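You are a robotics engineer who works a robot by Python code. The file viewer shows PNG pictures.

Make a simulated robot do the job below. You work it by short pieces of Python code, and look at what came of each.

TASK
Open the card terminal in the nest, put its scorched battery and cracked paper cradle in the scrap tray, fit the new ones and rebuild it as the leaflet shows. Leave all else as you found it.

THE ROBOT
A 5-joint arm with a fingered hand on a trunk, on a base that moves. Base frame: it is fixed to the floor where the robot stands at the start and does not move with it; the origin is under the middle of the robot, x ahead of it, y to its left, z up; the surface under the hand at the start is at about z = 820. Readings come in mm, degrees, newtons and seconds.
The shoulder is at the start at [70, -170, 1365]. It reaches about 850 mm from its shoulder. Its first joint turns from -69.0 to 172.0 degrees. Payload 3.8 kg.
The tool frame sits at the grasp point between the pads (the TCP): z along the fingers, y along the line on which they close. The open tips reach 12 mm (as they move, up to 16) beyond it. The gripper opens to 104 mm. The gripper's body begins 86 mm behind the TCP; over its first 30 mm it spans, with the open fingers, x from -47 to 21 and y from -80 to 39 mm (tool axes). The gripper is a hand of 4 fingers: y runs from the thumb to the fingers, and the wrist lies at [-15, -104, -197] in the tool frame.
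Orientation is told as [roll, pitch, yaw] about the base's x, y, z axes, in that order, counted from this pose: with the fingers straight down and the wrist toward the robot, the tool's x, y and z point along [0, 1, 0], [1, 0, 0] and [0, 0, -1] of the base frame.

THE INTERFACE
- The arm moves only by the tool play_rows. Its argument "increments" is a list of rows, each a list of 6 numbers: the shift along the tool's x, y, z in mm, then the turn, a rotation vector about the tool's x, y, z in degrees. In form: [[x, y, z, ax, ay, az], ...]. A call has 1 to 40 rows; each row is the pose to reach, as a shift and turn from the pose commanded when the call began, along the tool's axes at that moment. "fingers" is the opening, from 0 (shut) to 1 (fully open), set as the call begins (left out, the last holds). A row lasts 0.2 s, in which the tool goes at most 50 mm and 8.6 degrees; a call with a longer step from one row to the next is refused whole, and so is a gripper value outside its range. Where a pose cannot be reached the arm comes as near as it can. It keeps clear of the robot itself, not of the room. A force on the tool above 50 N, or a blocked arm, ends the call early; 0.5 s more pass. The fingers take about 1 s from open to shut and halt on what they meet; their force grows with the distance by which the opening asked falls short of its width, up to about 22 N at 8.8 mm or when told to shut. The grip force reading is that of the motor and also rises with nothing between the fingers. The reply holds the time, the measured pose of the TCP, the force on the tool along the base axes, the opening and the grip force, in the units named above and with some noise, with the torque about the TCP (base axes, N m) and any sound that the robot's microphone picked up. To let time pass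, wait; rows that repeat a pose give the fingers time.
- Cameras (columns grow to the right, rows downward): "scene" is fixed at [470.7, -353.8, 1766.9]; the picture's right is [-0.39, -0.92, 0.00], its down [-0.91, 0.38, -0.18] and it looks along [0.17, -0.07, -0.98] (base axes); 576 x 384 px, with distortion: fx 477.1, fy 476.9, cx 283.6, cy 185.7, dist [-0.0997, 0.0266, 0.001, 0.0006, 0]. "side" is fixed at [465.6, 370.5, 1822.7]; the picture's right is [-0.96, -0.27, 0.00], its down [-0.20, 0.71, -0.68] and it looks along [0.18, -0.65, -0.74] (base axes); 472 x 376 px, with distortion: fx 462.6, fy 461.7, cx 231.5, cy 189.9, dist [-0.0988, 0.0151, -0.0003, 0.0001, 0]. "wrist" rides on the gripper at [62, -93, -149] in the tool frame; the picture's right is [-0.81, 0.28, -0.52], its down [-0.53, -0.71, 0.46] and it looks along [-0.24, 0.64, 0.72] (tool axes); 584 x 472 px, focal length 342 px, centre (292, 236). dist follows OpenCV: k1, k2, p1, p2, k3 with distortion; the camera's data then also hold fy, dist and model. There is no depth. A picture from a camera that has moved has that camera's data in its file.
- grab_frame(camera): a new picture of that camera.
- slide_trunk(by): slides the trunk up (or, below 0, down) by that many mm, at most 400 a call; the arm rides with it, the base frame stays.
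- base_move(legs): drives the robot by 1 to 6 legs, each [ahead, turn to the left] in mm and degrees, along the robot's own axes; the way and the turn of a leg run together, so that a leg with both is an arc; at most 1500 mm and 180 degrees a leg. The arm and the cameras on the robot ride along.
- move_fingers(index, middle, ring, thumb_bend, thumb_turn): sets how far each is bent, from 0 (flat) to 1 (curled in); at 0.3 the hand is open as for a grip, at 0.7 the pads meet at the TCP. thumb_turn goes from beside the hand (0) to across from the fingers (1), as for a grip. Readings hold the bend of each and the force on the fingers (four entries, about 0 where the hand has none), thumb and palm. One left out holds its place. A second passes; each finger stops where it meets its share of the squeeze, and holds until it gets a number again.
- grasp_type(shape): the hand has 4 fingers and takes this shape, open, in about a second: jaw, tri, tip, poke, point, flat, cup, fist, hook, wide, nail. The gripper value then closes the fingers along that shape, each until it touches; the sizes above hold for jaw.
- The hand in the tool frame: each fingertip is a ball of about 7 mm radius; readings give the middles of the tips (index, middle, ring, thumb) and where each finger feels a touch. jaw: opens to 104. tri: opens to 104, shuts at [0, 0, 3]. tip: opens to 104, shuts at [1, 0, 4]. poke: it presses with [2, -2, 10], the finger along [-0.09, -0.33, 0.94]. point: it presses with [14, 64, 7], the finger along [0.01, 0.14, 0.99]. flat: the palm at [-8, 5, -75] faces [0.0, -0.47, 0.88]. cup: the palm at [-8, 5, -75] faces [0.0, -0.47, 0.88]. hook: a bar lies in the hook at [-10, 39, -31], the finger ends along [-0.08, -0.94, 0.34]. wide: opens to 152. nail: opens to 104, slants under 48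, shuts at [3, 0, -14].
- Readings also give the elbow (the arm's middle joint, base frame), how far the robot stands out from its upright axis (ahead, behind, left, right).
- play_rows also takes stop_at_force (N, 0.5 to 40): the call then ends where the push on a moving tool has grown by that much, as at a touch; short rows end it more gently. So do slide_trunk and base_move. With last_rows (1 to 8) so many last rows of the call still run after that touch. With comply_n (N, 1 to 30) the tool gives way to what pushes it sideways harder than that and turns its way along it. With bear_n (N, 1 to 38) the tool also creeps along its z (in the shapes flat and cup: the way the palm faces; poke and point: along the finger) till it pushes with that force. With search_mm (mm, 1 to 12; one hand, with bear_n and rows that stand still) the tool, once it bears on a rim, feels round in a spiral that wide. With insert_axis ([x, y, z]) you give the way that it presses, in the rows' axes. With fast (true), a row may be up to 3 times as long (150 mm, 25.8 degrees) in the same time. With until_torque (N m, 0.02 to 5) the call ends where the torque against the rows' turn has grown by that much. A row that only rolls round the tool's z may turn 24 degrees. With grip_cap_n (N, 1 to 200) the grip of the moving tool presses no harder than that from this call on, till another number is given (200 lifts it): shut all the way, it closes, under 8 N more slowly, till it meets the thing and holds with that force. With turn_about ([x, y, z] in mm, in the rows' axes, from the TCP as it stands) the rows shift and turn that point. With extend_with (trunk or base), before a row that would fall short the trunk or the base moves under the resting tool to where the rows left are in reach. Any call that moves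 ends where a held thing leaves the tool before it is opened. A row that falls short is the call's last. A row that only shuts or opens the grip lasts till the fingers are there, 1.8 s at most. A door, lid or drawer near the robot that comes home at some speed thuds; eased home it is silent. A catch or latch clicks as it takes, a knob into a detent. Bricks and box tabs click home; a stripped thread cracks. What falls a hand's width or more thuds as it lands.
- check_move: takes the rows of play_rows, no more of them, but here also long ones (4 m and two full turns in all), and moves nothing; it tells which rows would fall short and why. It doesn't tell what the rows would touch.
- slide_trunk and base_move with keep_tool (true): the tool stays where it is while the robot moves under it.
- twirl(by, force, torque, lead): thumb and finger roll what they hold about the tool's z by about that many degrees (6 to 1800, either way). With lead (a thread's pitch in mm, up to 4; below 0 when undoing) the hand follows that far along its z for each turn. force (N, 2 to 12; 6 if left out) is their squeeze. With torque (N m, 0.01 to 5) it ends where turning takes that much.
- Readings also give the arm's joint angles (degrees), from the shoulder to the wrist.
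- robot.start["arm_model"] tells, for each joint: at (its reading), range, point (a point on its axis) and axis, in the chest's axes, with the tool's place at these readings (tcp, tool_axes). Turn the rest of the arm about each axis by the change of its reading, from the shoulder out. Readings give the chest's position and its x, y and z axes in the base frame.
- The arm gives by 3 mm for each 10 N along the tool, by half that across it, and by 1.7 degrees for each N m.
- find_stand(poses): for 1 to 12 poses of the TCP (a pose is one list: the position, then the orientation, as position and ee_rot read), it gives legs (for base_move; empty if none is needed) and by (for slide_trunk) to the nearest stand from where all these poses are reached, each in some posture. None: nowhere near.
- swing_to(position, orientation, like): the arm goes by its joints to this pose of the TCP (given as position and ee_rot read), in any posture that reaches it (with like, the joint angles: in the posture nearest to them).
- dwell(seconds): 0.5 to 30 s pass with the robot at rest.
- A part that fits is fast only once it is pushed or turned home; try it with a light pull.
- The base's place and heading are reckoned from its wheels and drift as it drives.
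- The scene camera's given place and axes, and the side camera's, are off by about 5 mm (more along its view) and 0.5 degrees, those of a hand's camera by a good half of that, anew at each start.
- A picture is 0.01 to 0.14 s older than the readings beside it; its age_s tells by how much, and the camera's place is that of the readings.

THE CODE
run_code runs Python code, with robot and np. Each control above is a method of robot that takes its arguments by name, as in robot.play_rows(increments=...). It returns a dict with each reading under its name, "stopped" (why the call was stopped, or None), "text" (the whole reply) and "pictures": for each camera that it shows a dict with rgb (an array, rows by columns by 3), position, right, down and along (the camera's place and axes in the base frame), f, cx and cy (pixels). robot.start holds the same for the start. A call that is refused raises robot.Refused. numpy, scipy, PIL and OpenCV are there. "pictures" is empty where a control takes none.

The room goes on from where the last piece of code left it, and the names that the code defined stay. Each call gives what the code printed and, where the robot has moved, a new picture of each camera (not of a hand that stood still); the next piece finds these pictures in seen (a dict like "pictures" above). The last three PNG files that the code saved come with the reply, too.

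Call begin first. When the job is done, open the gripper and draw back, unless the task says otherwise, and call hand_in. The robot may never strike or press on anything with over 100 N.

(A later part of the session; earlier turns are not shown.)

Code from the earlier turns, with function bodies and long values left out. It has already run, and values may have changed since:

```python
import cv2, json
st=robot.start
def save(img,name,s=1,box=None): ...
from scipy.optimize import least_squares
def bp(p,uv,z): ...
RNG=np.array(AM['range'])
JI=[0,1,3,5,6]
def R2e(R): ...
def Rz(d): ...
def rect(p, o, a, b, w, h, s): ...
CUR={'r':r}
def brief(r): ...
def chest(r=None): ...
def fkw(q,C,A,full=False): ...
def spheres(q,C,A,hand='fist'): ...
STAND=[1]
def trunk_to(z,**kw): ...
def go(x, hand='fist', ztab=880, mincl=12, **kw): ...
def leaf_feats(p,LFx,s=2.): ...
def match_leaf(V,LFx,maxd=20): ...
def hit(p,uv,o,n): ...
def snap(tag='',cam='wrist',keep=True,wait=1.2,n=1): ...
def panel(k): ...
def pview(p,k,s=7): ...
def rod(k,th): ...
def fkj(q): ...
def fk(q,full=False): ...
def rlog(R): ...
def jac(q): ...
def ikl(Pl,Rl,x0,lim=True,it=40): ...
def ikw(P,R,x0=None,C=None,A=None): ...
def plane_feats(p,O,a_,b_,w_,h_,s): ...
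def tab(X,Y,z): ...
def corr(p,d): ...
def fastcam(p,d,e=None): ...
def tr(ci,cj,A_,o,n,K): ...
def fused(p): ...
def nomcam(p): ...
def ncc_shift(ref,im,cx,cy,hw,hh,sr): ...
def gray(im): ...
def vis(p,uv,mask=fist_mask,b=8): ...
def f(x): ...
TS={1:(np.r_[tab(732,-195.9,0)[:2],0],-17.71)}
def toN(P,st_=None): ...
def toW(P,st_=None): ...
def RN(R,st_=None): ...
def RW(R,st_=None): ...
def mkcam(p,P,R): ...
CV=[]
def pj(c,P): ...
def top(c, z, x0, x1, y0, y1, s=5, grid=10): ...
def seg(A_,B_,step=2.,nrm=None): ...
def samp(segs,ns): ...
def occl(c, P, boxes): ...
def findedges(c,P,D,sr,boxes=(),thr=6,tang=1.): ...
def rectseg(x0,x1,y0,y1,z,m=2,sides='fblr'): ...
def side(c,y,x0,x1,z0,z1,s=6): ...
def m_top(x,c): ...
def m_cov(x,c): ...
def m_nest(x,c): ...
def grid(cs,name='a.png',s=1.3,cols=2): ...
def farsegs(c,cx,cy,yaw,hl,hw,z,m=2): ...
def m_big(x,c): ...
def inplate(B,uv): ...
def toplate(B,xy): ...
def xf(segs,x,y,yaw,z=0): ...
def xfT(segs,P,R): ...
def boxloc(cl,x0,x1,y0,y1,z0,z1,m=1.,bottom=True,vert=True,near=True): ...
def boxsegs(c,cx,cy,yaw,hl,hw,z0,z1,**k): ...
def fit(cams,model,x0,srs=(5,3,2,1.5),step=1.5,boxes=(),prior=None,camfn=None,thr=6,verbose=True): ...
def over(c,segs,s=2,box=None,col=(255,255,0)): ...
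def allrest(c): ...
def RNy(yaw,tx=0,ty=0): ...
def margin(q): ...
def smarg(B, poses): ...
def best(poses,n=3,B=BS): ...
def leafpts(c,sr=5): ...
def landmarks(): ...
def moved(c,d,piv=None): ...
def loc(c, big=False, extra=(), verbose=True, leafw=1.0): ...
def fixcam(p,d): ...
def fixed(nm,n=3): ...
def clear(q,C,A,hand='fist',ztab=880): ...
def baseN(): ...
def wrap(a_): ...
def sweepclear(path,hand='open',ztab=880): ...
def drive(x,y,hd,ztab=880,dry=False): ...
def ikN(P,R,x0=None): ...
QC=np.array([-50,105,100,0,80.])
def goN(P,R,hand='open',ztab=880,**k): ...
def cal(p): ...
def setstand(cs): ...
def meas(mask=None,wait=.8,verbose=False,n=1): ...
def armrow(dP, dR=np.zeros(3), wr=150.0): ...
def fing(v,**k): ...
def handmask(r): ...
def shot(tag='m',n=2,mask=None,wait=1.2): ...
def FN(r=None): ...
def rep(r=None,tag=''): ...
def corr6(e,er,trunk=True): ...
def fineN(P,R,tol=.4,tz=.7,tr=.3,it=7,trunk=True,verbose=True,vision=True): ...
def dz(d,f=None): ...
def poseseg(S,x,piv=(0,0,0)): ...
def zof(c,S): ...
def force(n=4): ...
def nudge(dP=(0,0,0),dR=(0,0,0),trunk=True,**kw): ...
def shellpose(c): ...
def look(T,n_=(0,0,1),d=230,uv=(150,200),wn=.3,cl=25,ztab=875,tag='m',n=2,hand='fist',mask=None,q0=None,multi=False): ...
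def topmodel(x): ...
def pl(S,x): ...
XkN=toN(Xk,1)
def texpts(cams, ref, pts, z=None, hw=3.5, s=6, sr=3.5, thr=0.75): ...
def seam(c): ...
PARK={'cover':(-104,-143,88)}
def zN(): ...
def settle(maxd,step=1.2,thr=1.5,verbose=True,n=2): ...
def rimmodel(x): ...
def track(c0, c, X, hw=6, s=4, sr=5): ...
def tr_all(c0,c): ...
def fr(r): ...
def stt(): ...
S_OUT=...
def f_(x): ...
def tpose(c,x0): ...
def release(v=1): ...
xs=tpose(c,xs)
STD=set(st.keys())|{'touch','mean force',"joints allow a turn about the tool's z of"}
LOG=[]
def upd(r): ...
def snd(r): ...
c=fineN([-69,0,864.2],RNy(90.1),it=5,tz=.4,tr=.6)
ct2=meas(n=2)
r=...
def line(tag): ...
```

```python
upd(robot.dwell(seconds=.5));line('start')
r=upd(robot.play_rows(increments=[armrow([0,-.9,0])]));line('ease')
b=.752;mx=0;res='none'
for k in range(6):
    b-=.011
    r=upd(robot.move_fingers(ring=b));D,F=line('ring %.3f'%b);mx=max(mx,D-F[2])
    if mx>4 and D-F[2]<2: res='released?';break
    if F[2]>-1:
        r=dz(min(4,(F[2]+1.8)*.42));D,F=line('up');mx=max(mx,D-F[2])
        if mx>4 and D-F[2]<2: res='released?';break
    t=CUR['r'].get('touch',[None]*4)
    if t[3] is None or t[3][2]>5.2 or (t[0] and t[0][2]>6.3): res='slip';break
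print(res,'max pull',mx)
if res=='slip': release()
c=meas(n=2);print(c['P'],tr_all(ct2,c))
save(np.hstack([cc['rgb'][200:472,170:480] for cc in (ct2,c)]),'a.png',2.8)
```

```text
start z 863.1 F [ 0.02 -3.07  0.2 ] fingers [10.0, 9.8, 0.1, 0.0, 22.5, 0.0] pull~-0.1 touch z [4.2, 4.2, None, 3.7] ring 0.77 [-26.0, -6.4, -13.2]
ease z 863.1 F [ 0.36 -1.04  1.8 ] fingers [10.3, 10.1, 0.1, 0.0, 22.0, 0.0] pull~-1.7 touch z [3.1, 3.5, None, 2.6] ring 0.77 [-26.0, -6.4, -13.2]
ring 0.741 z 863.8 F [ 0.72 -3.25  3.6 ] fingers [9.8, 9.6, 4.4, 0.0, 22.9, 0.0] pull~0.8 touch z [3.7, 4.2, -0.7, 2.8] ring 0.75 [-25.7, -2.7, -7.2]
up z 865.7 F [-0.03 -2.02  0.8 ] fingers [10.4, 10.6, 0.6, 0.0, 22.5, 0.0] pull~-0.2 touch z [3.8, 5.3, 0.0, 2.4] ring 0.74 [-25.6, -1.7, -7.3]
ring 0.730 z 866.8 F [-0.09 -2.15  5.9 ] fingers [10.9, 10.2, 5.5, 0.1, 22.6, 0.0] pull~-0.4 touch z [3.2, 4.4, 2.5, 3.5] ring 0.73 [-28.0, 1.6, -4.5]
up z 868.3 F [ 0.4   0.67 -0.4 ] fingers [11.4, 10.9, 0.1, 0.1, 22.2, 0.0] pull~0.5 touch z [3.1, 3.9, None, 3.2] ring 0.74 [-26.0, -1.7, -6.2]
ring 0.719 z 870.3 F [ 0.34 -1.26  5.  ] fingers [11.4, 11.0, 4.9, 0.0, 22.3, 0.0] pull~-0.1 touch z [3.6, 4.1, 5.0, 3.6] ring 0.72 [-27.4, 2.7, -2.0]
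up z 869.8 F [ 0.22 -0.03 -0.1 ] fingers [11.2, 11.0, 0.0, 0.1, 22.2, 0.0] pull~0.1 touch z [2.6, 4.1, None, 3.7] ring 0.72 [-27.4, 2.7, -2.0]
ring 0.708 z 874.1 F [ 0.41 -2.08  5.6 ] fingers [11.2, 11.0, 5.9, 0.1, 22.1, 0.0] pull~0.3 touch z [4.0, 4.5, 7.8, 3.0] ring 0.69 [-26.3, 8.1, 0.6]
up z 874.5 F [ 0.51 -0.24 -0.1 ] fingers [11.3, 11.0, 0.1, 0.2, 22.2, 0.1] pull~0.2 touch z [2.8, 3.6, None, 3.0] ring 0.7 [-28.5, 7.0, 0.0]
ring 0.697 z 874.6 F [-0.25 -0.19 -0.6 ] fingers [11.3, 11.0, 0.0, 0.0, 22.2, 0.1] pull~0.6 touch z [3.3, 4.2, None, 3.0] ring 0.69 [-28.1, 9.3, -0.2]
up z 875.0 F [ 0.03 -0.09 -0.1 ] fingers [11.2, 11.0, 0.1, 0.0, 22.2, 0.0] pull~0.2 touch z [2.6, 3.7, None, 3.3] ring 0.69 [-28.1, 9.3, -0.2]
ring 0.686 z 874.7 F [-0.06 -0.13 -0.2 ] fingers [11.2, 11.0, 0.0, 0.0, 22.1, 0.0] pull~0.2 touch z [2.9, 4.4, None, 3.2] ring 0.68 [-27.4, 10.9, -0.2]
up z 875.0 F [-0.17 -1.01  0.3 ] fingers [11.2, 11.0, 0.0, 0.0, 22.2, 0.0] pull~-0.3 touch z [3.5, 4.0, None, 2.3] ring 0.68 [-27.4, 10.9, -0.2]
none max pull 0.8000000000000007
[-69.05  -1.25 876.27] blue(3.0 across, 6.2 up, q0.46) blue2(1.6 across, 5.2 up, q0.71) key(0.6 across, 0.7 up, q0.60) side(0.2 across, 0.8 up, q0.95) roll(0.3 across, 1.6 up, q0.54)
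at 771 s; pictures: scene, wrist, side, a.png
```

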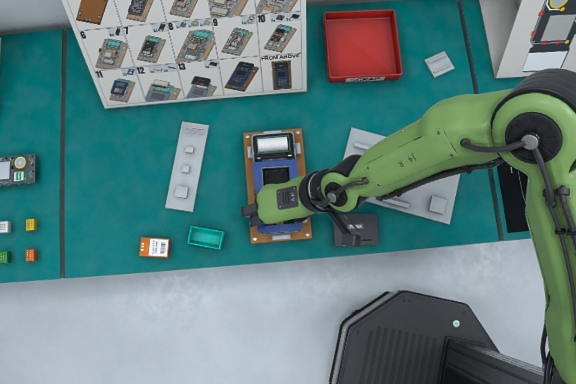

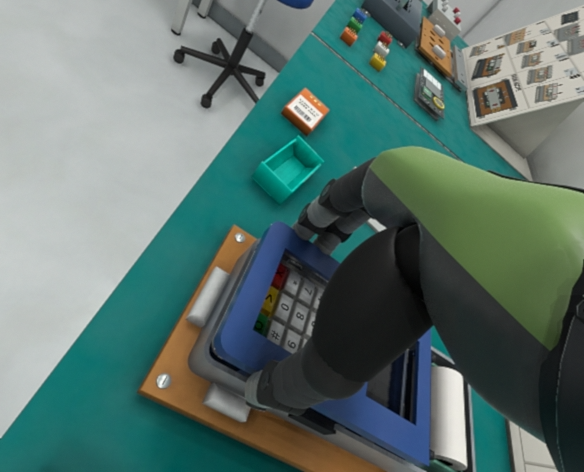

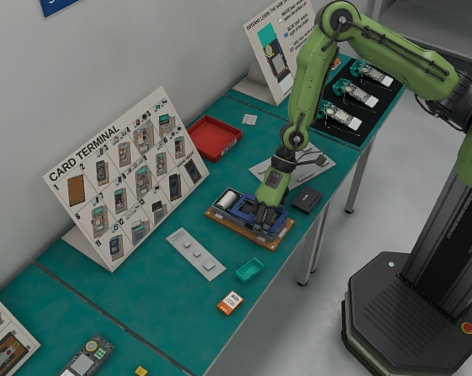

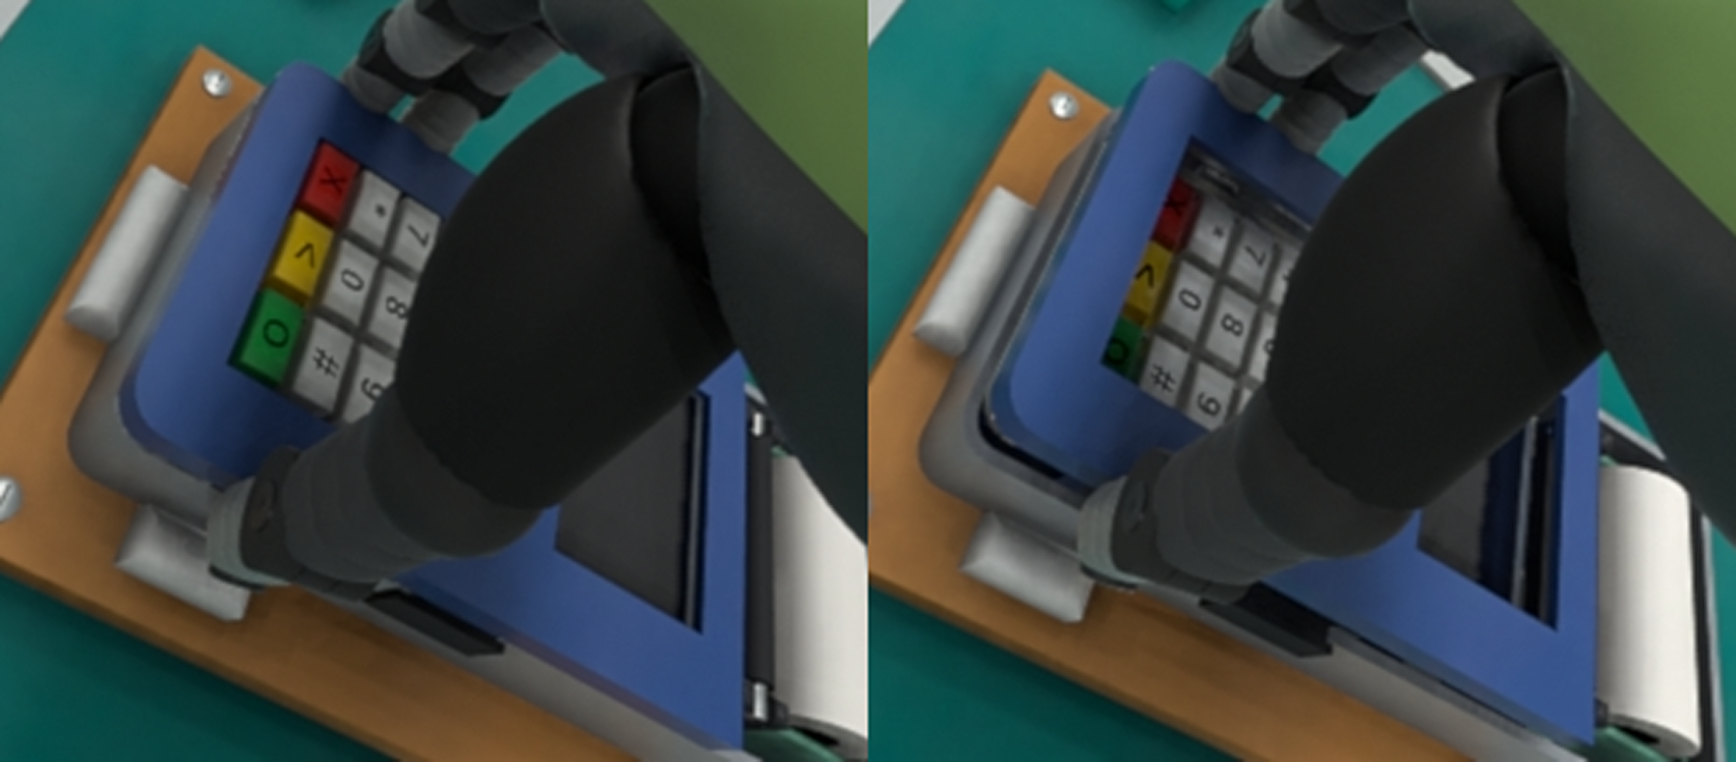

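```python
for k in range(3): r=upd(robot.move_fingers(ring=.9))
fr(r)
r=dz(35,3);rep(r)
cth=meas(n=3)
def inhand(c,S,x0,piv,prior=(2,2,2,2,2,2),srs=(6,3,1.5)):
    return fit([c],lambda x,c:poseseg(S,x,piv),x0,srs=srs,prior=prior)
xh=inhand(cth,S_OUT,[0,0,cth['P'][2]-863.7,0,0,0],(-69,0,864));print(cth['P'],R2e(cth['R']))
save(over(cth,poseseg(S_OUT,xh,(-69,0,864)),2),'a.png')
dz(10)
r=goN([88,-345,925],RNy(90));rep(r)
```

```text
[0.38, 0.38, 0.87, 0.44, 0.99] [-23.8, -18.3, -37.7] [10.6, 10.9, 0.0, 0.1, 21.5, 0.0] None [ 0.31  0.32 -0.6 ] None []
 P [-68.54  -0.98 910.27] e [ 0.1  -0.3  90.35] F [ 0.07 -0.19 -0.1 ] M [ 0.02 -0.02 -0.01] w 78.2 grip 21.2 [10.7, 10.9, 0.0, 0.0, 21.6, 0.0] stop None {'touch': [[8.2, 43.3, 2.5], [-9.1, 44.4, 4.1], None, [-0.7, -40.3, 2.9]]}
fit [-0.24 -0.79 45.66  0.09  0.63 -0.07] n 116 mad 0.13 inl 0.88 sd [0.21 0.26 0.8  0.43 0.36 0.14]
[-68.32  -0.44 910.73] [ 0.08 -0.25 90.34]
 P [  86.4  -343.6   924.37] e [ 0.4   0.2  89.95] F [-0.44  0.06  0.4 ] M [ 0.02 -0.02 -0.02] w 78.2 grip 21.8 [10.7, 11.0, 0.0, 0.1, 21.5, 0.0] stop None {'touch': [[9.0, 45.1, 2.7], [-9.3, 44.1, 3.6], None, [-0.9, -39.4, 2.3]]}
at 788 s; pictures: scene, wrist, side, a.png
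```

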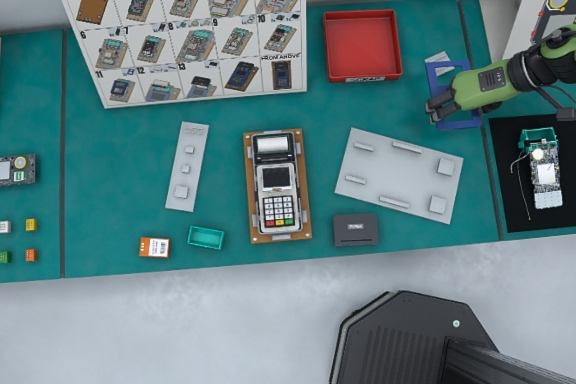

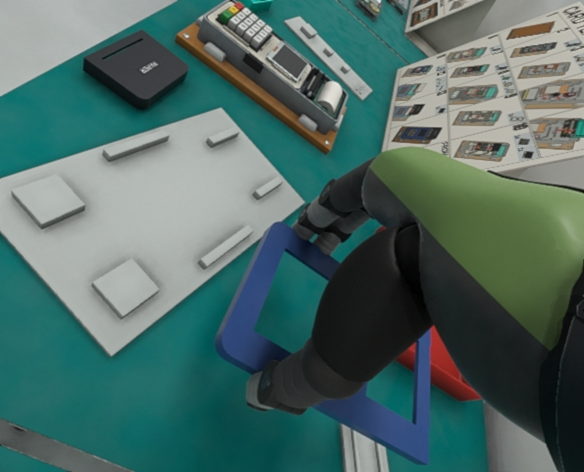

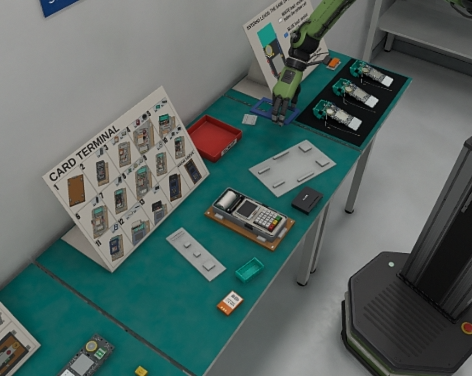

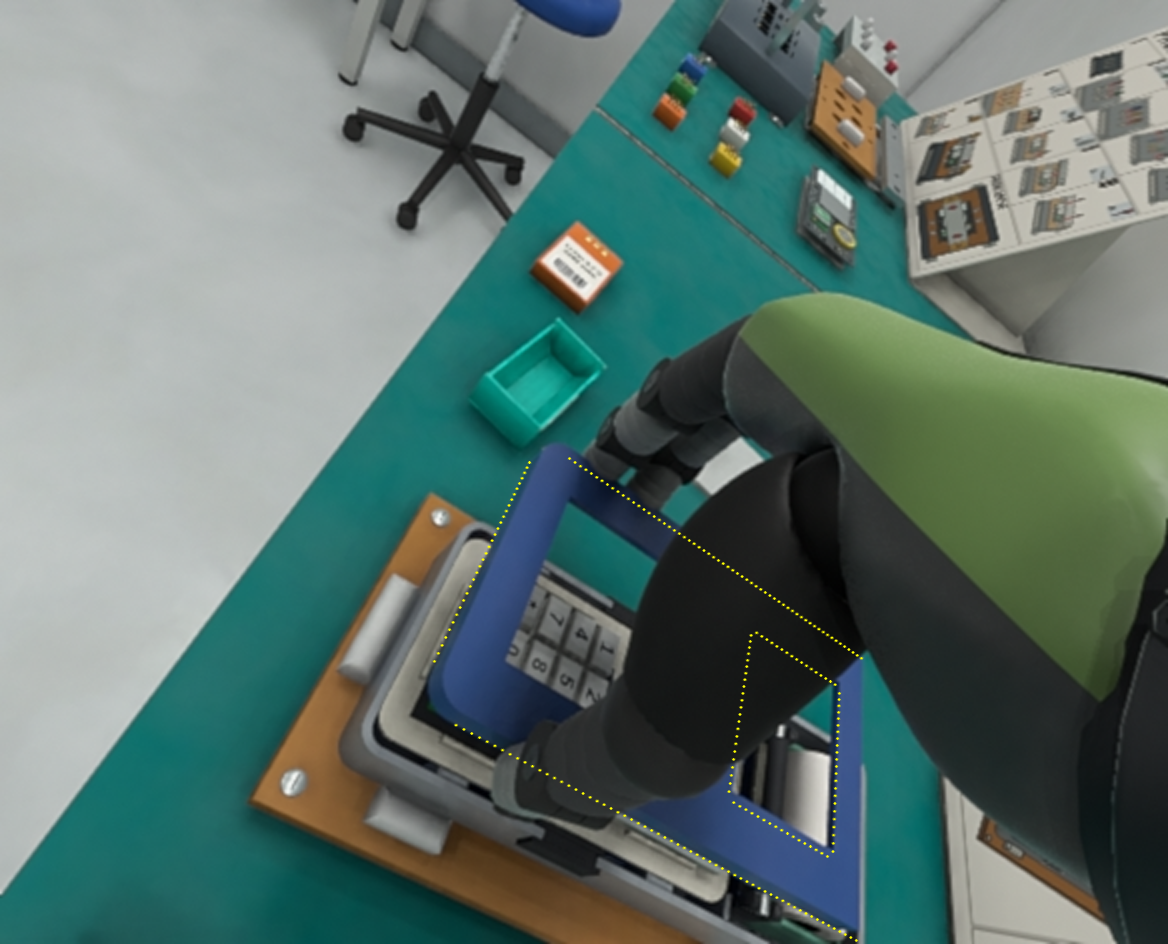

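```python
c=fineN([88,-345,870],RNy(90),it=2,tol=.8,tz=2)
r=dz(840-c['P'][2],3);rep(r)
F=settle(12);c=meas();print(c['P'],R2e(c['R']));PARK['top']=(c['P'].copy(),c['R'].copy())
release();dz(45);ctp=meas(n=2)
dz(40);upd(robot.grasp_type(shape='fist'))
OCC=[([-97,-41,830],[97,41,857]),([-135,-186,822],[-72,-100,838]),([58,-388,822],[196,-302,833])]
p1=loc(look([-30,0,858],(0,0,1),200,uv=(160,220),wn=.3,cl=20,ztab=868))
p2=loc(look([-30,0,858],(0,-1,1),200,uv=(150,220),wn=.3,cl=20,ztab=868))
p3=loc(look([-30,0,858],(-.7,-.2,1),200,uv=(150,220),wn=.3,cl=20,ztab=868))
grid([ctp,p1,p2,p3],s=1.5)
save(np.hstack([top(cc,856,-105,65,-48,48,6) for cc in (p1,p2,p3)]),'b.png')
```

```text
fine 2 err [-0.65 -0.21 -0.23] [-0.2  -0.16 -0.11]
 P [  86.48 -344.73  839.67] e [-0.2   0.2  89.95] F [-0.48  0.47  1.1 ] M [0.06 0.04 0.01] w 78.2 grip 21.4 [10.5, 10.9, 0.1, 0.0, 21.4, 0.0] stop None {'touch': [[8.4, 44.8, 3.4], [-8.3, 44.6, 4.1], None, [-1.0, -40.1, 3.0]]}
settle 838.4:-1.8 837.4:-0.5 836.3:-0.7 835.2:-0.4 833.8:-0.8 832.6:-0.5 832.2:2.3 F [ 0.69 -0.76  2.3   0.17 -0.04  0.  ]
[  87.5  -345.76  832.19] [-0.23 -0.04 89.9 ]
released w 103.7 [0.0, 0.2, 0.0, 0.0, 0.2, 0.1] []
look [ -49.94  113.23  101.57  -11.84  129.73 1221.06] [-0.96 -2.92  1.06  8.3  16.29  6.22] [18.1, 'table']
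loc [ 0.13  0.1   0.19  0.    0.03 -0.06] edges 212 mad 0.11 leaf 89 mad 0.06 sd [0.17 0.08 0.16]
look [ -39.43  105.63  102.53   -9.71  105.7  1177.07] [ 0.41 -0.34  0.36  1.62 -0.62  0.02] [19.2, 'table']
loc [-0.16 -0.4  -0.52 -0.04  0.06 -0.03] edges 198 mad 0.19 leaf 48 mad 0.12 sd [0.29 0.11 0.21]
look [ -62.    143.    107.19  -37.91   97.41 1269.05] [ 0.12 -0.39  0.   -2.25 11.31  0.62] [48.9, 'table']
loc [-0.12 -0.6  -0.48 -0.01  0.05 -0.06] edges 173 mad 0.13 leaf 39 mad 0.11 sd [0.1  0.08 0.17]
at 826 s; pictures: scene, wrist, side, a.png, b.png
```

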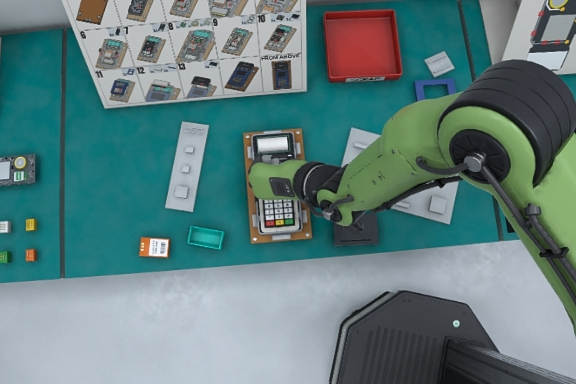

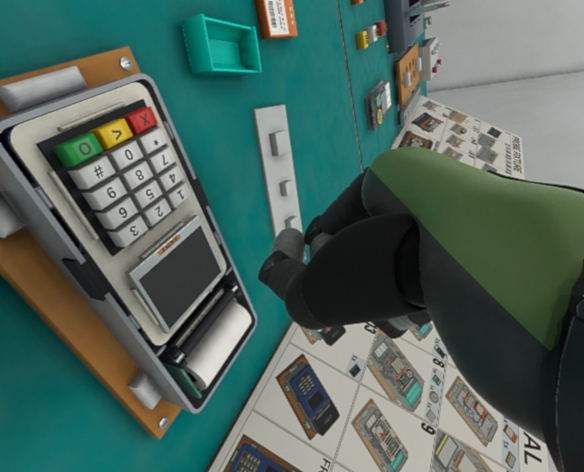

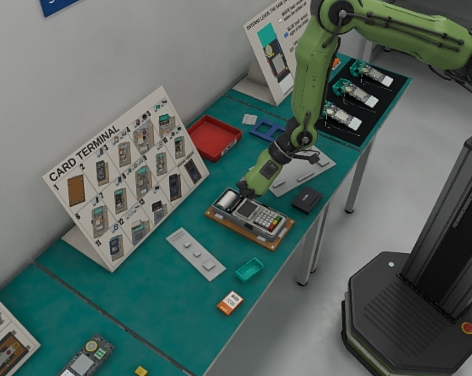

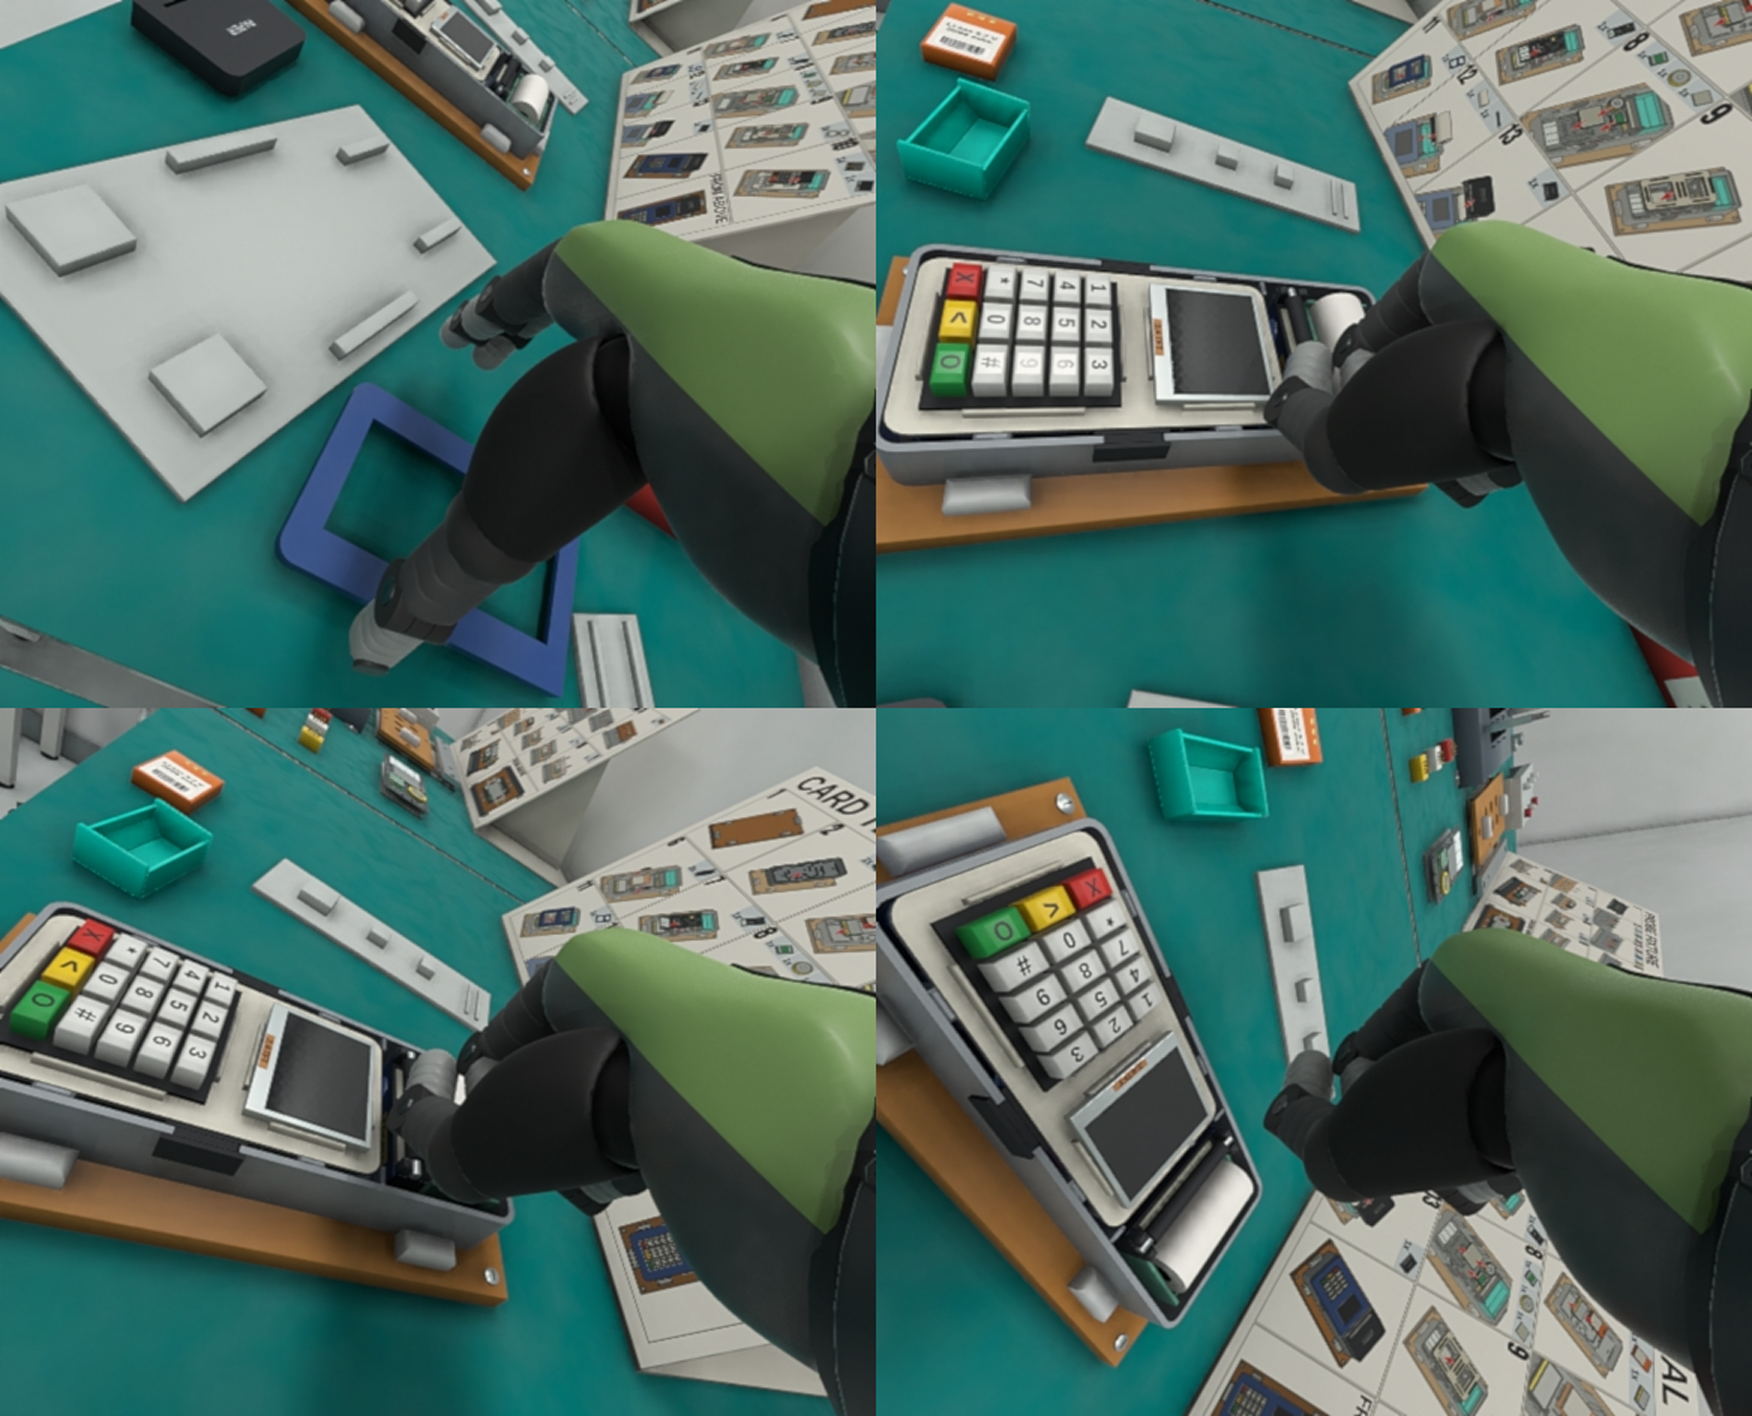

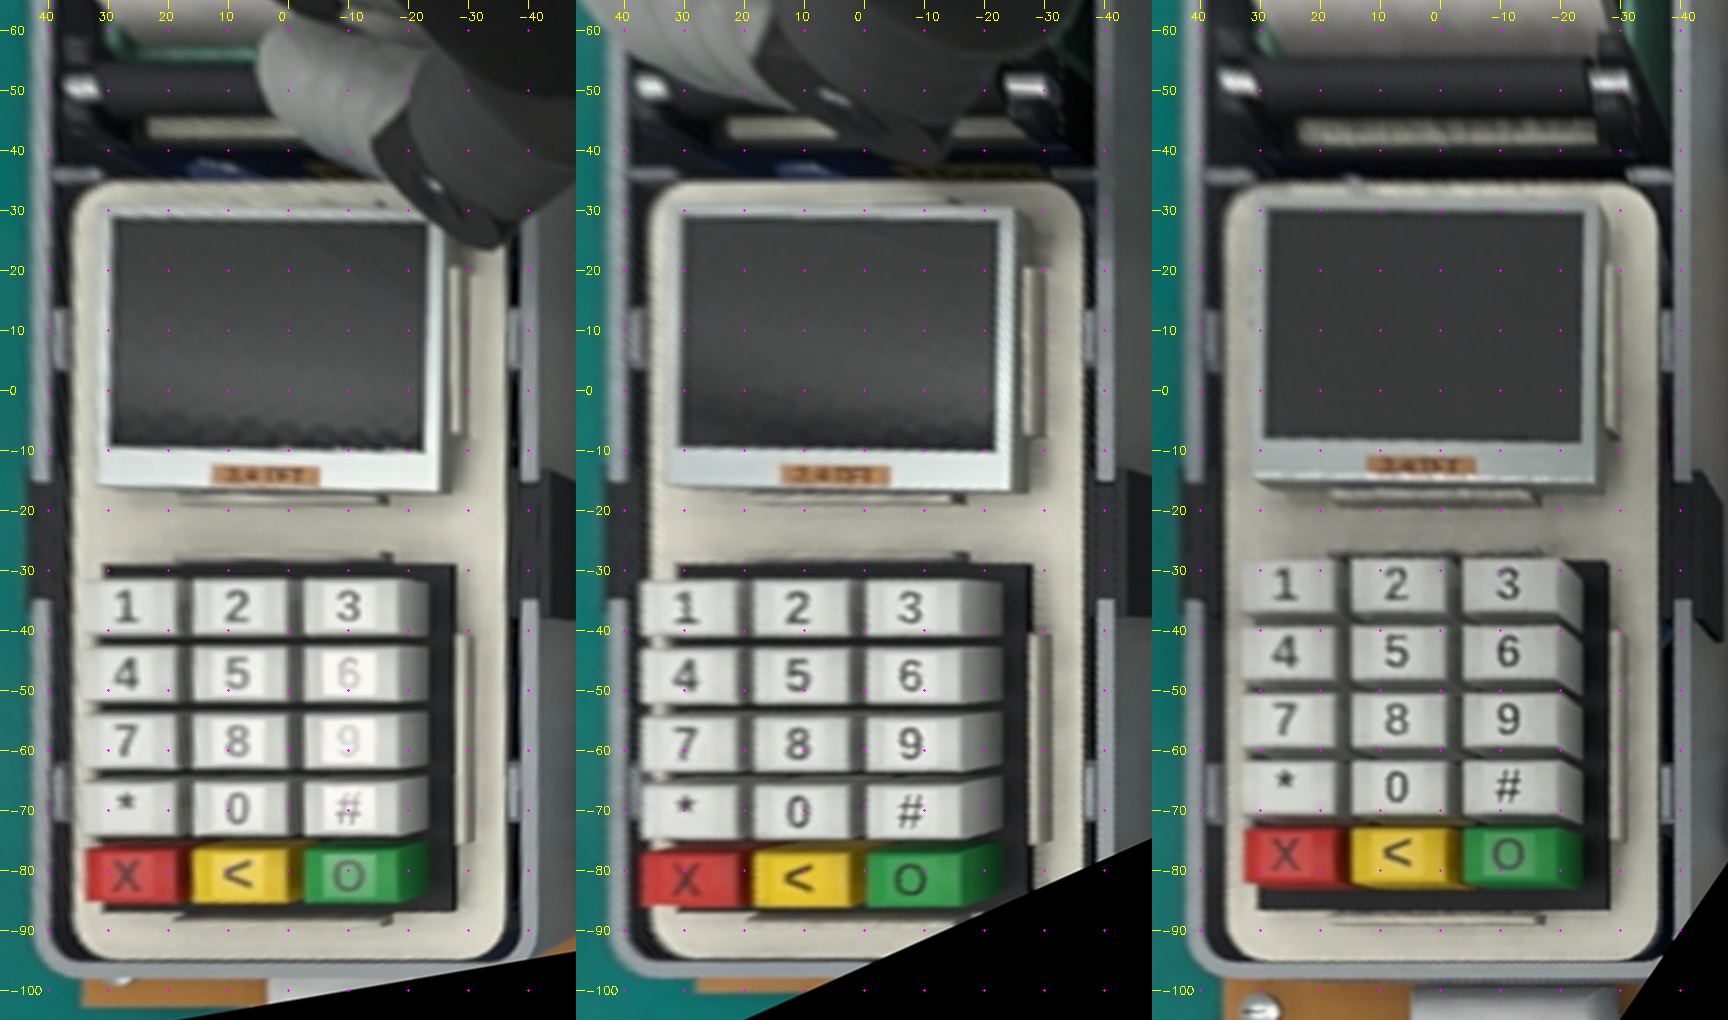

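```python
p4=loc(look([-30,0,858],(0,0,1),200,uv=(160,220),wn=.5,cl=20,ztab=868,q0=np.array([-55,135,85,25,20.])))
p5=loc(look([-30,0,858],(0,.35,1),210,uv=(160,220),wn=.3,cl=20,ztab=868,q0=np.array([-55,135,85,25,0.])))
PF=[p1,p2,p3,p4,p5]
def rimm(x):
    dx,dy,yaw,z,hw,t,hl=x
    S=[]
    for sg in (1,-1):
        for a_,b_ in ((-88,-74),(-60,-38),(-12,2),(16,33),(39,88)):
            S+=[([a_,sg*hw,z],[b_,sg*hw,z]),([a_,sg*(hw-t),z],[b_,sg*(hw-t),z])]
        S+=[([sg*hl,-32,z],[sg*hl,32,z]),([sg*(hl-t),-32,z],[sg*(hl-t),32,z])]
    return xf(S,dx,dy,yaw)
KB=[([-85,-25,856],[-32,25,865.5]),([-16,-27,856],[30,27,860.5]),([62,-28,840],[89,28,863])]
xr=fit(PF,lambda x,c:rimm(x),[0,0,0,856,42,2.6,98],srs=(3,2,1.2),boxes=KB)
def frm(x): return xf(rectseg(-x[3],x[3],-x[4],x[4],x[5],8),x[0],x[1],x[2])
xfm=fit(PF,lambda x,c:frm(x),[-30,0,0,65,36.3,856],srs=(3,2,1.2),boxes=KB)
xd=fit(PF,lambda x,c:xf(rectseg(-x[3],x[3],-x[4],x[4],x[5],2),x[0],x[1],x[2]),[7,0,0,23.3,28,860.5],srs=(3,2,1.2),boxes=KB[:1])
xg=fit(PF,lambda x,c:xf(rectseg(-x[3],x[3],-x[4],x[4],x[5],2),x[0],x[1],x[2]),[9.5,0,0,19,26,860.5],srs=(3,2,1.2),boxes=KB[:1])
xk=fit(PF,lambda x,c:xf(rectseg(-x[3],x[3],-x[4],x[4],x[5],2),x[0],x[1],x[2]),[-58,0,0,29,29,857.5],srs=(3,2,1.2),boxes=KB[:1])
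print(np.nanmean(texpts(PF,CV[15],XkN[:15]),0))
save(np.hstack([top(cc,856,-105,105,-48,48,5) for cc in (p4,p5)]),'a.png');grid([p4,p5],'b.png',1.5)
```

```text
look [ -60.53  143.    101.5    19.94  -51.01 1260.79] [ 0.34 -1.39  0.15 -5.48 14.14  2.36] [18.8, 'table']
loc [ 0.21 -0.22  0.05 -0.   -0.   -0.01] edges 137 mad 0.08 leaf 0 mad 0.00 sd [0.14 0.1  0.17]
look [ -62.    143.     88.83   43.16  -55.58 1261.78] [ 0.1  -0.56  0.   -5.66 15.47  0.34] [37.6, 'table']
loc [ 0.35 -0.1   0.64  0.   -0.01 -0.01] edges 168 mad 0.11 leaf 0 mad 0.00 sd [0.16 0.11 0.19]
fit [  0.19   0.56   0.03 855.82  42.21   2.98  98.22] n 1485 mad 0.14 inl 0.93 sd [0.05 0.02 0.01 0.04 0.02 0.02 0.06]
fit [-29.86   0.53   0.07  65.16  36.28 854.91] n 1020 mad 0.13 inl 0.99 sd [0.02 0.02 0.03 0.02 0.02 0.04]
fit [  6.48   0.54  -0.81  23.4   28.   859.06] n 523 mad 0.20 inl 0.88 sd [0.03 0.03 0.09 0.03 0.03 0.08]
fit [  9.01   0.43  -0.81  19.79  25.81 859.71] n 514 mad 0.11 inl 0.96 sd [0.02 0.04 0.08 0.02 0.03 0.05]
fit [-57.8    0.03   0.11  29.16  28.9  857.32] n 370 mad 0.19 inl 0.81 sd [0.03 0.06 0.09 0.04 0.04 0.13]
[ 0.68  0.98 -0.26]
at 839 s; pictures: scene, wrist, side, a.png, b.png
```

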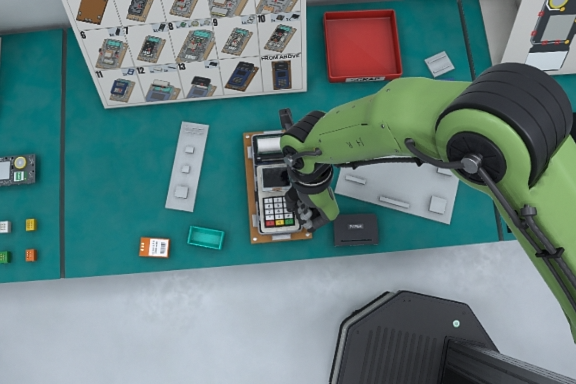

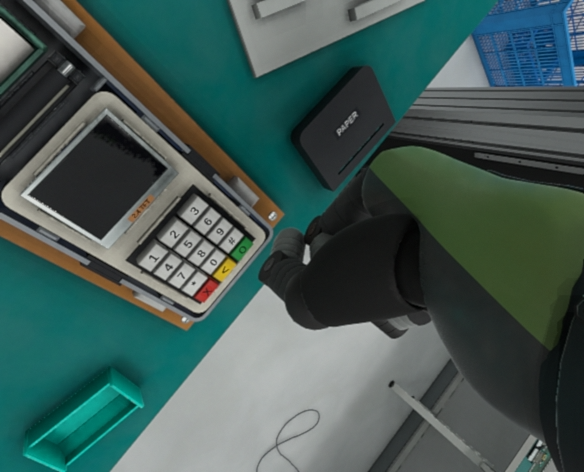

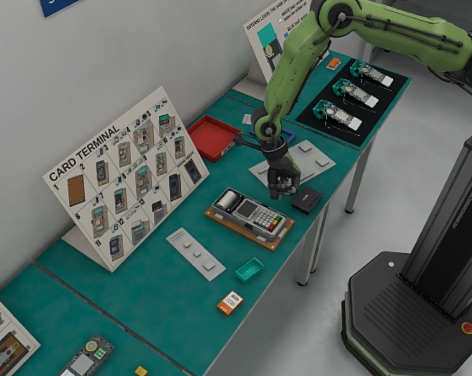

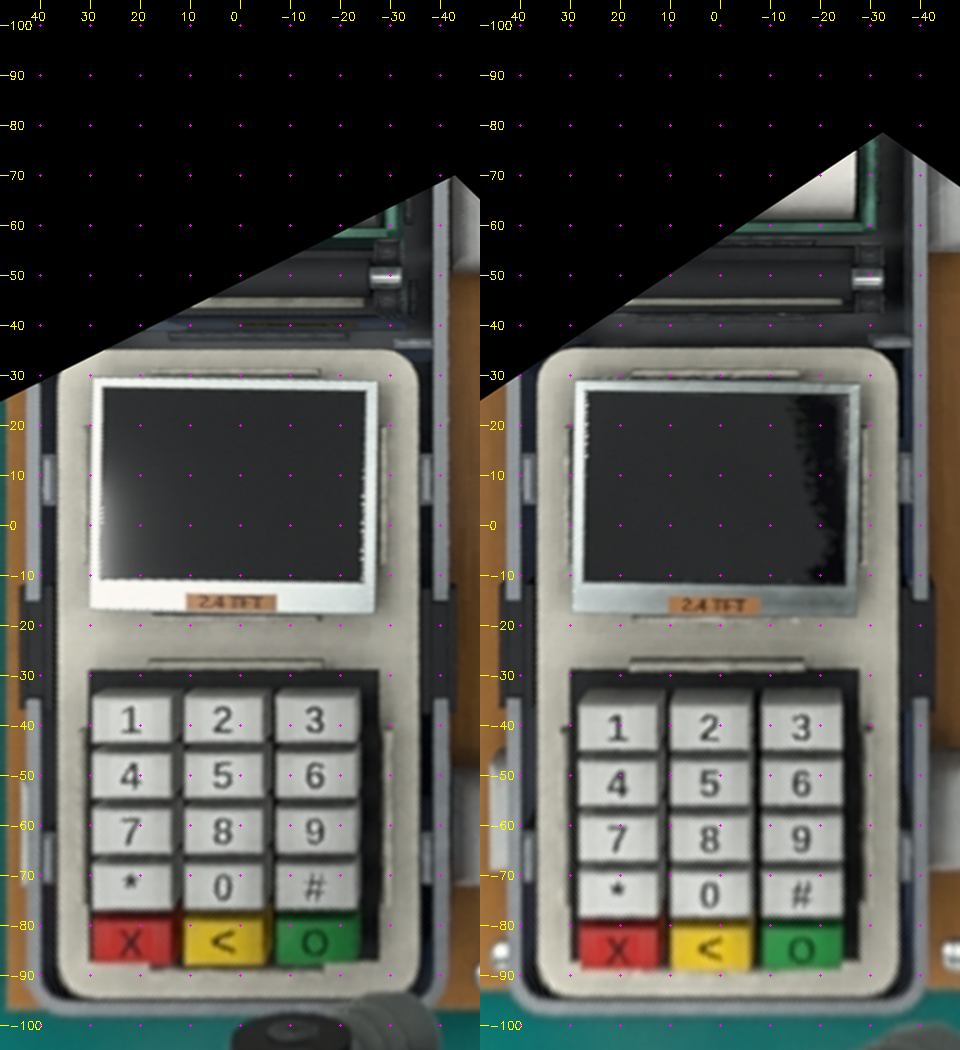

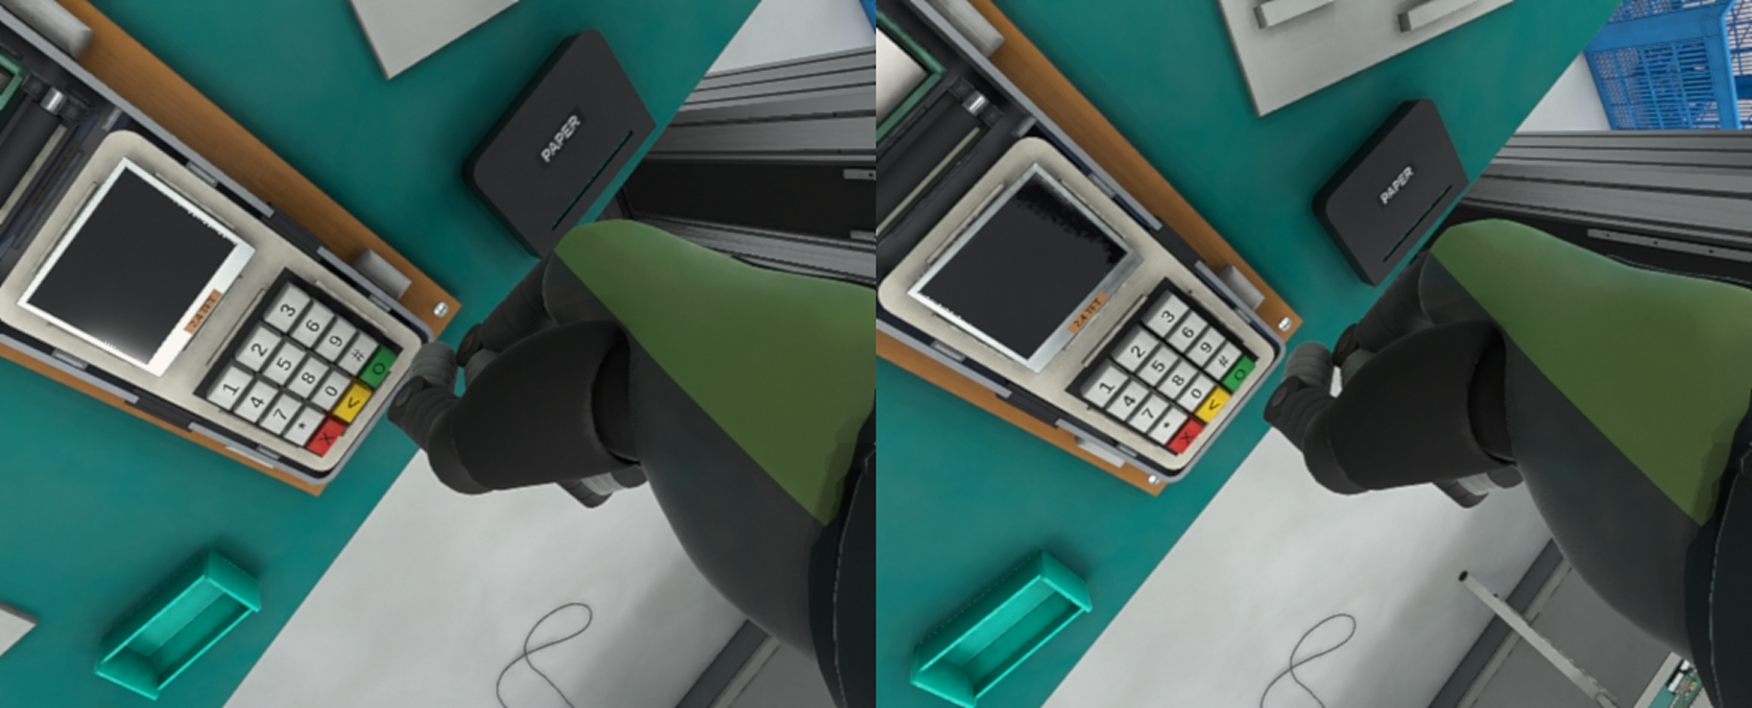

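```python
print('crate',bp(p5,(490,70),0),bp(p5,(480,20),200))
SC=fixed('scene');print(SC['position'])
C,A=chest();camW=toW(SC['position']);alW=Rz(TS[STAND[0]][1])@SC['along']
def f(x,q0):
    Cc=np.r_[C[:2],x[5]];P,R=fkw(x[:5],Cc,A)
    d=min(np.linalg.norm(c_-camW)-r_ for c_,r_ in spheres(x[:5],Cc,A,'open'))
    return np.r_[P+R@[0,0,-20]-(camW+alW*215),(R[:,0]+alW)*150,(x[:5]-q0)*.03,max(0,120-d)]
sol=[]
for q0 in ([-20,100,90,0,20],[0,100,90,-30,0],[20,60,90,0,-30],[-10,120,90,20,0],[60,30,70,-20,-90],[30,90,90,0,-60]):
    lo=np.r_[RNG[JI,0]+4,1100];hi=np.r_[RNG[JI,1]-4,1480]
    r_=least_squares(f,np.r_[q0,1450.],bounds=(lo,hi),x_scale=[1,1,1,1,1,8],args=(np.array(q0,float),),max_nfev=60);sol.append((r_.cost,r_.x));print(r_.cost,r_.x,r_.fun[:6],r_.fun[-1])
xb=min(sol,key=lambda s:s[0])[1]
ds=[min(np.linalg.norm(c_-camW)-r_ for c_,r_ in spheres(QC+(xb[:5]-QC)*t,np.r_[C[:2],xb[5]],A,'open')) for t in np.linspace(0,1,20)];print(np.round(ds))
```

```text
crate [-1076.09 -1425.       0.  ] [ -661.22 -1168.14   200.  ]
[-172.19    3.83 1753.07]
204.7890908248893 [   6.45   89.42  140.    -41.88  168.   1480.  ] [  5.99   8.83  -3.96 -11.7  -10.73  -1.96] 0.0
9.84739275584148 [  17.77  143.    111.28    0.98 -135.29 1238.1 ] [ 0.    0.01  0.    0.04 -0.03  0.01] 0.0
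3453.3470759055203 [  86.92    8.53   46.76  111.    -78.9  1250.67] [-31.58 -21.61   0.    47.84  54.   -14.7 ] 0.0
9.188146448802797 [  17.77  143.    111.26    1.02 -135.29 1238.07] [ 0.   -0.02 -0.    0.05  0.    0.01] 0.0
3451.231993366864 [  86.93    8.53   46.75  111.    -78.9  1250.61] [-31.58 -21.61  -0.    47.86  53.99 -14.7 ] 0.0
4.08692940889621 [  17.77  143.    111.26    1.01 -135.3  1238.08] [ 0.   -0.01 -0.    0.02 -0.01  0.  ] 0.0
[565. 555. 544. 534. 523. 509. 497. 482. 462. 441. 417. 392. 366. 340. 301. 268. 238. 211. 195. 193.]
at 839 s; pictures: none, as the robot has not moved
```

```python
dz(40)
r=go(xb,hand='open');print(brief(r))
def profile(xplane=0,s=6):
    c=shot(n=1,wait=.8);S=fixed('scene',4);P,R=c['P'],c['R']
    im=np.ascontiguousarray(rect(S,P+R@[xplane,-70,-70],R[:,1],R[:,2],140,95,s))
    for y in range(-60,61,10):
        cv2.putText(im,str(y),(int((y+70)*s)-8,12),0,.38,(255,255,0),1)
        for z in range(-60,21,10): cv2.circle(im,(int((y+70)*s),int((z+70)*s)),1,(255,0,255),-1)
    for z in range(-60,21,10): cv2.putText(im,str(z),(0,int((z+70)*s)+4),0,.38,(255,255,0),1)
    for t in (c['r']['fingertips'][0],c['r']['fingertips'][3]): cv2.circle(im,(int((t[1]+70)*s),int((t[2]+70)*s)),3,(0,255,255),-1)
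    return im
ims=[]
for sh,v in (('tip',.6),('tip',.15),('nail',.62),('nail',.55),('nail',.45),('nail',.15)):
    if CUR['r']['shape']!=sh: upd(robot.grasp_type(shape=sh))
    fing(v);ims.append(profile());print(sh,v,CUR['r']['width'],CUR['r']['fingertips'][0],CUR['r']['fingertips'][3])
grid(ims,s=1)
```

```text
P [498.9, -355.0, 1540.1] e [83.4, -7.9, 13.8] F [-0.3, -0.1, -0.3] q [17.7, 143.6, 111.1, 1.2, -134.7] chest 1236.3 w 0.0 ff 0.0 stop None
tip 0.6 61.7 [-0.1, 37.2, 4.6] [0.3, -39.6, 3.4]
tip 0.15 15.5 [0.4, 14.6, 3.7] [0.1, -15.9, 3.2]
nail 0.62 64.1 [0.6, 38.8, -1.9] [-0.5, -40.3, -3.3]
nail 0.55 56.9 [-0.1, 35.8, -7.6] [-0.2, -37.0, -7.8]
nail 0.45 46.3 [0.3, 30.4, -14.4] [1.2, -31.6, -15.7]
nail 0.15 15.5 [2.7, 15.5, -12.8] [1.7, -16.3, -15.4]
at 864 s; pictures: scene, wrist, side, a.png
```

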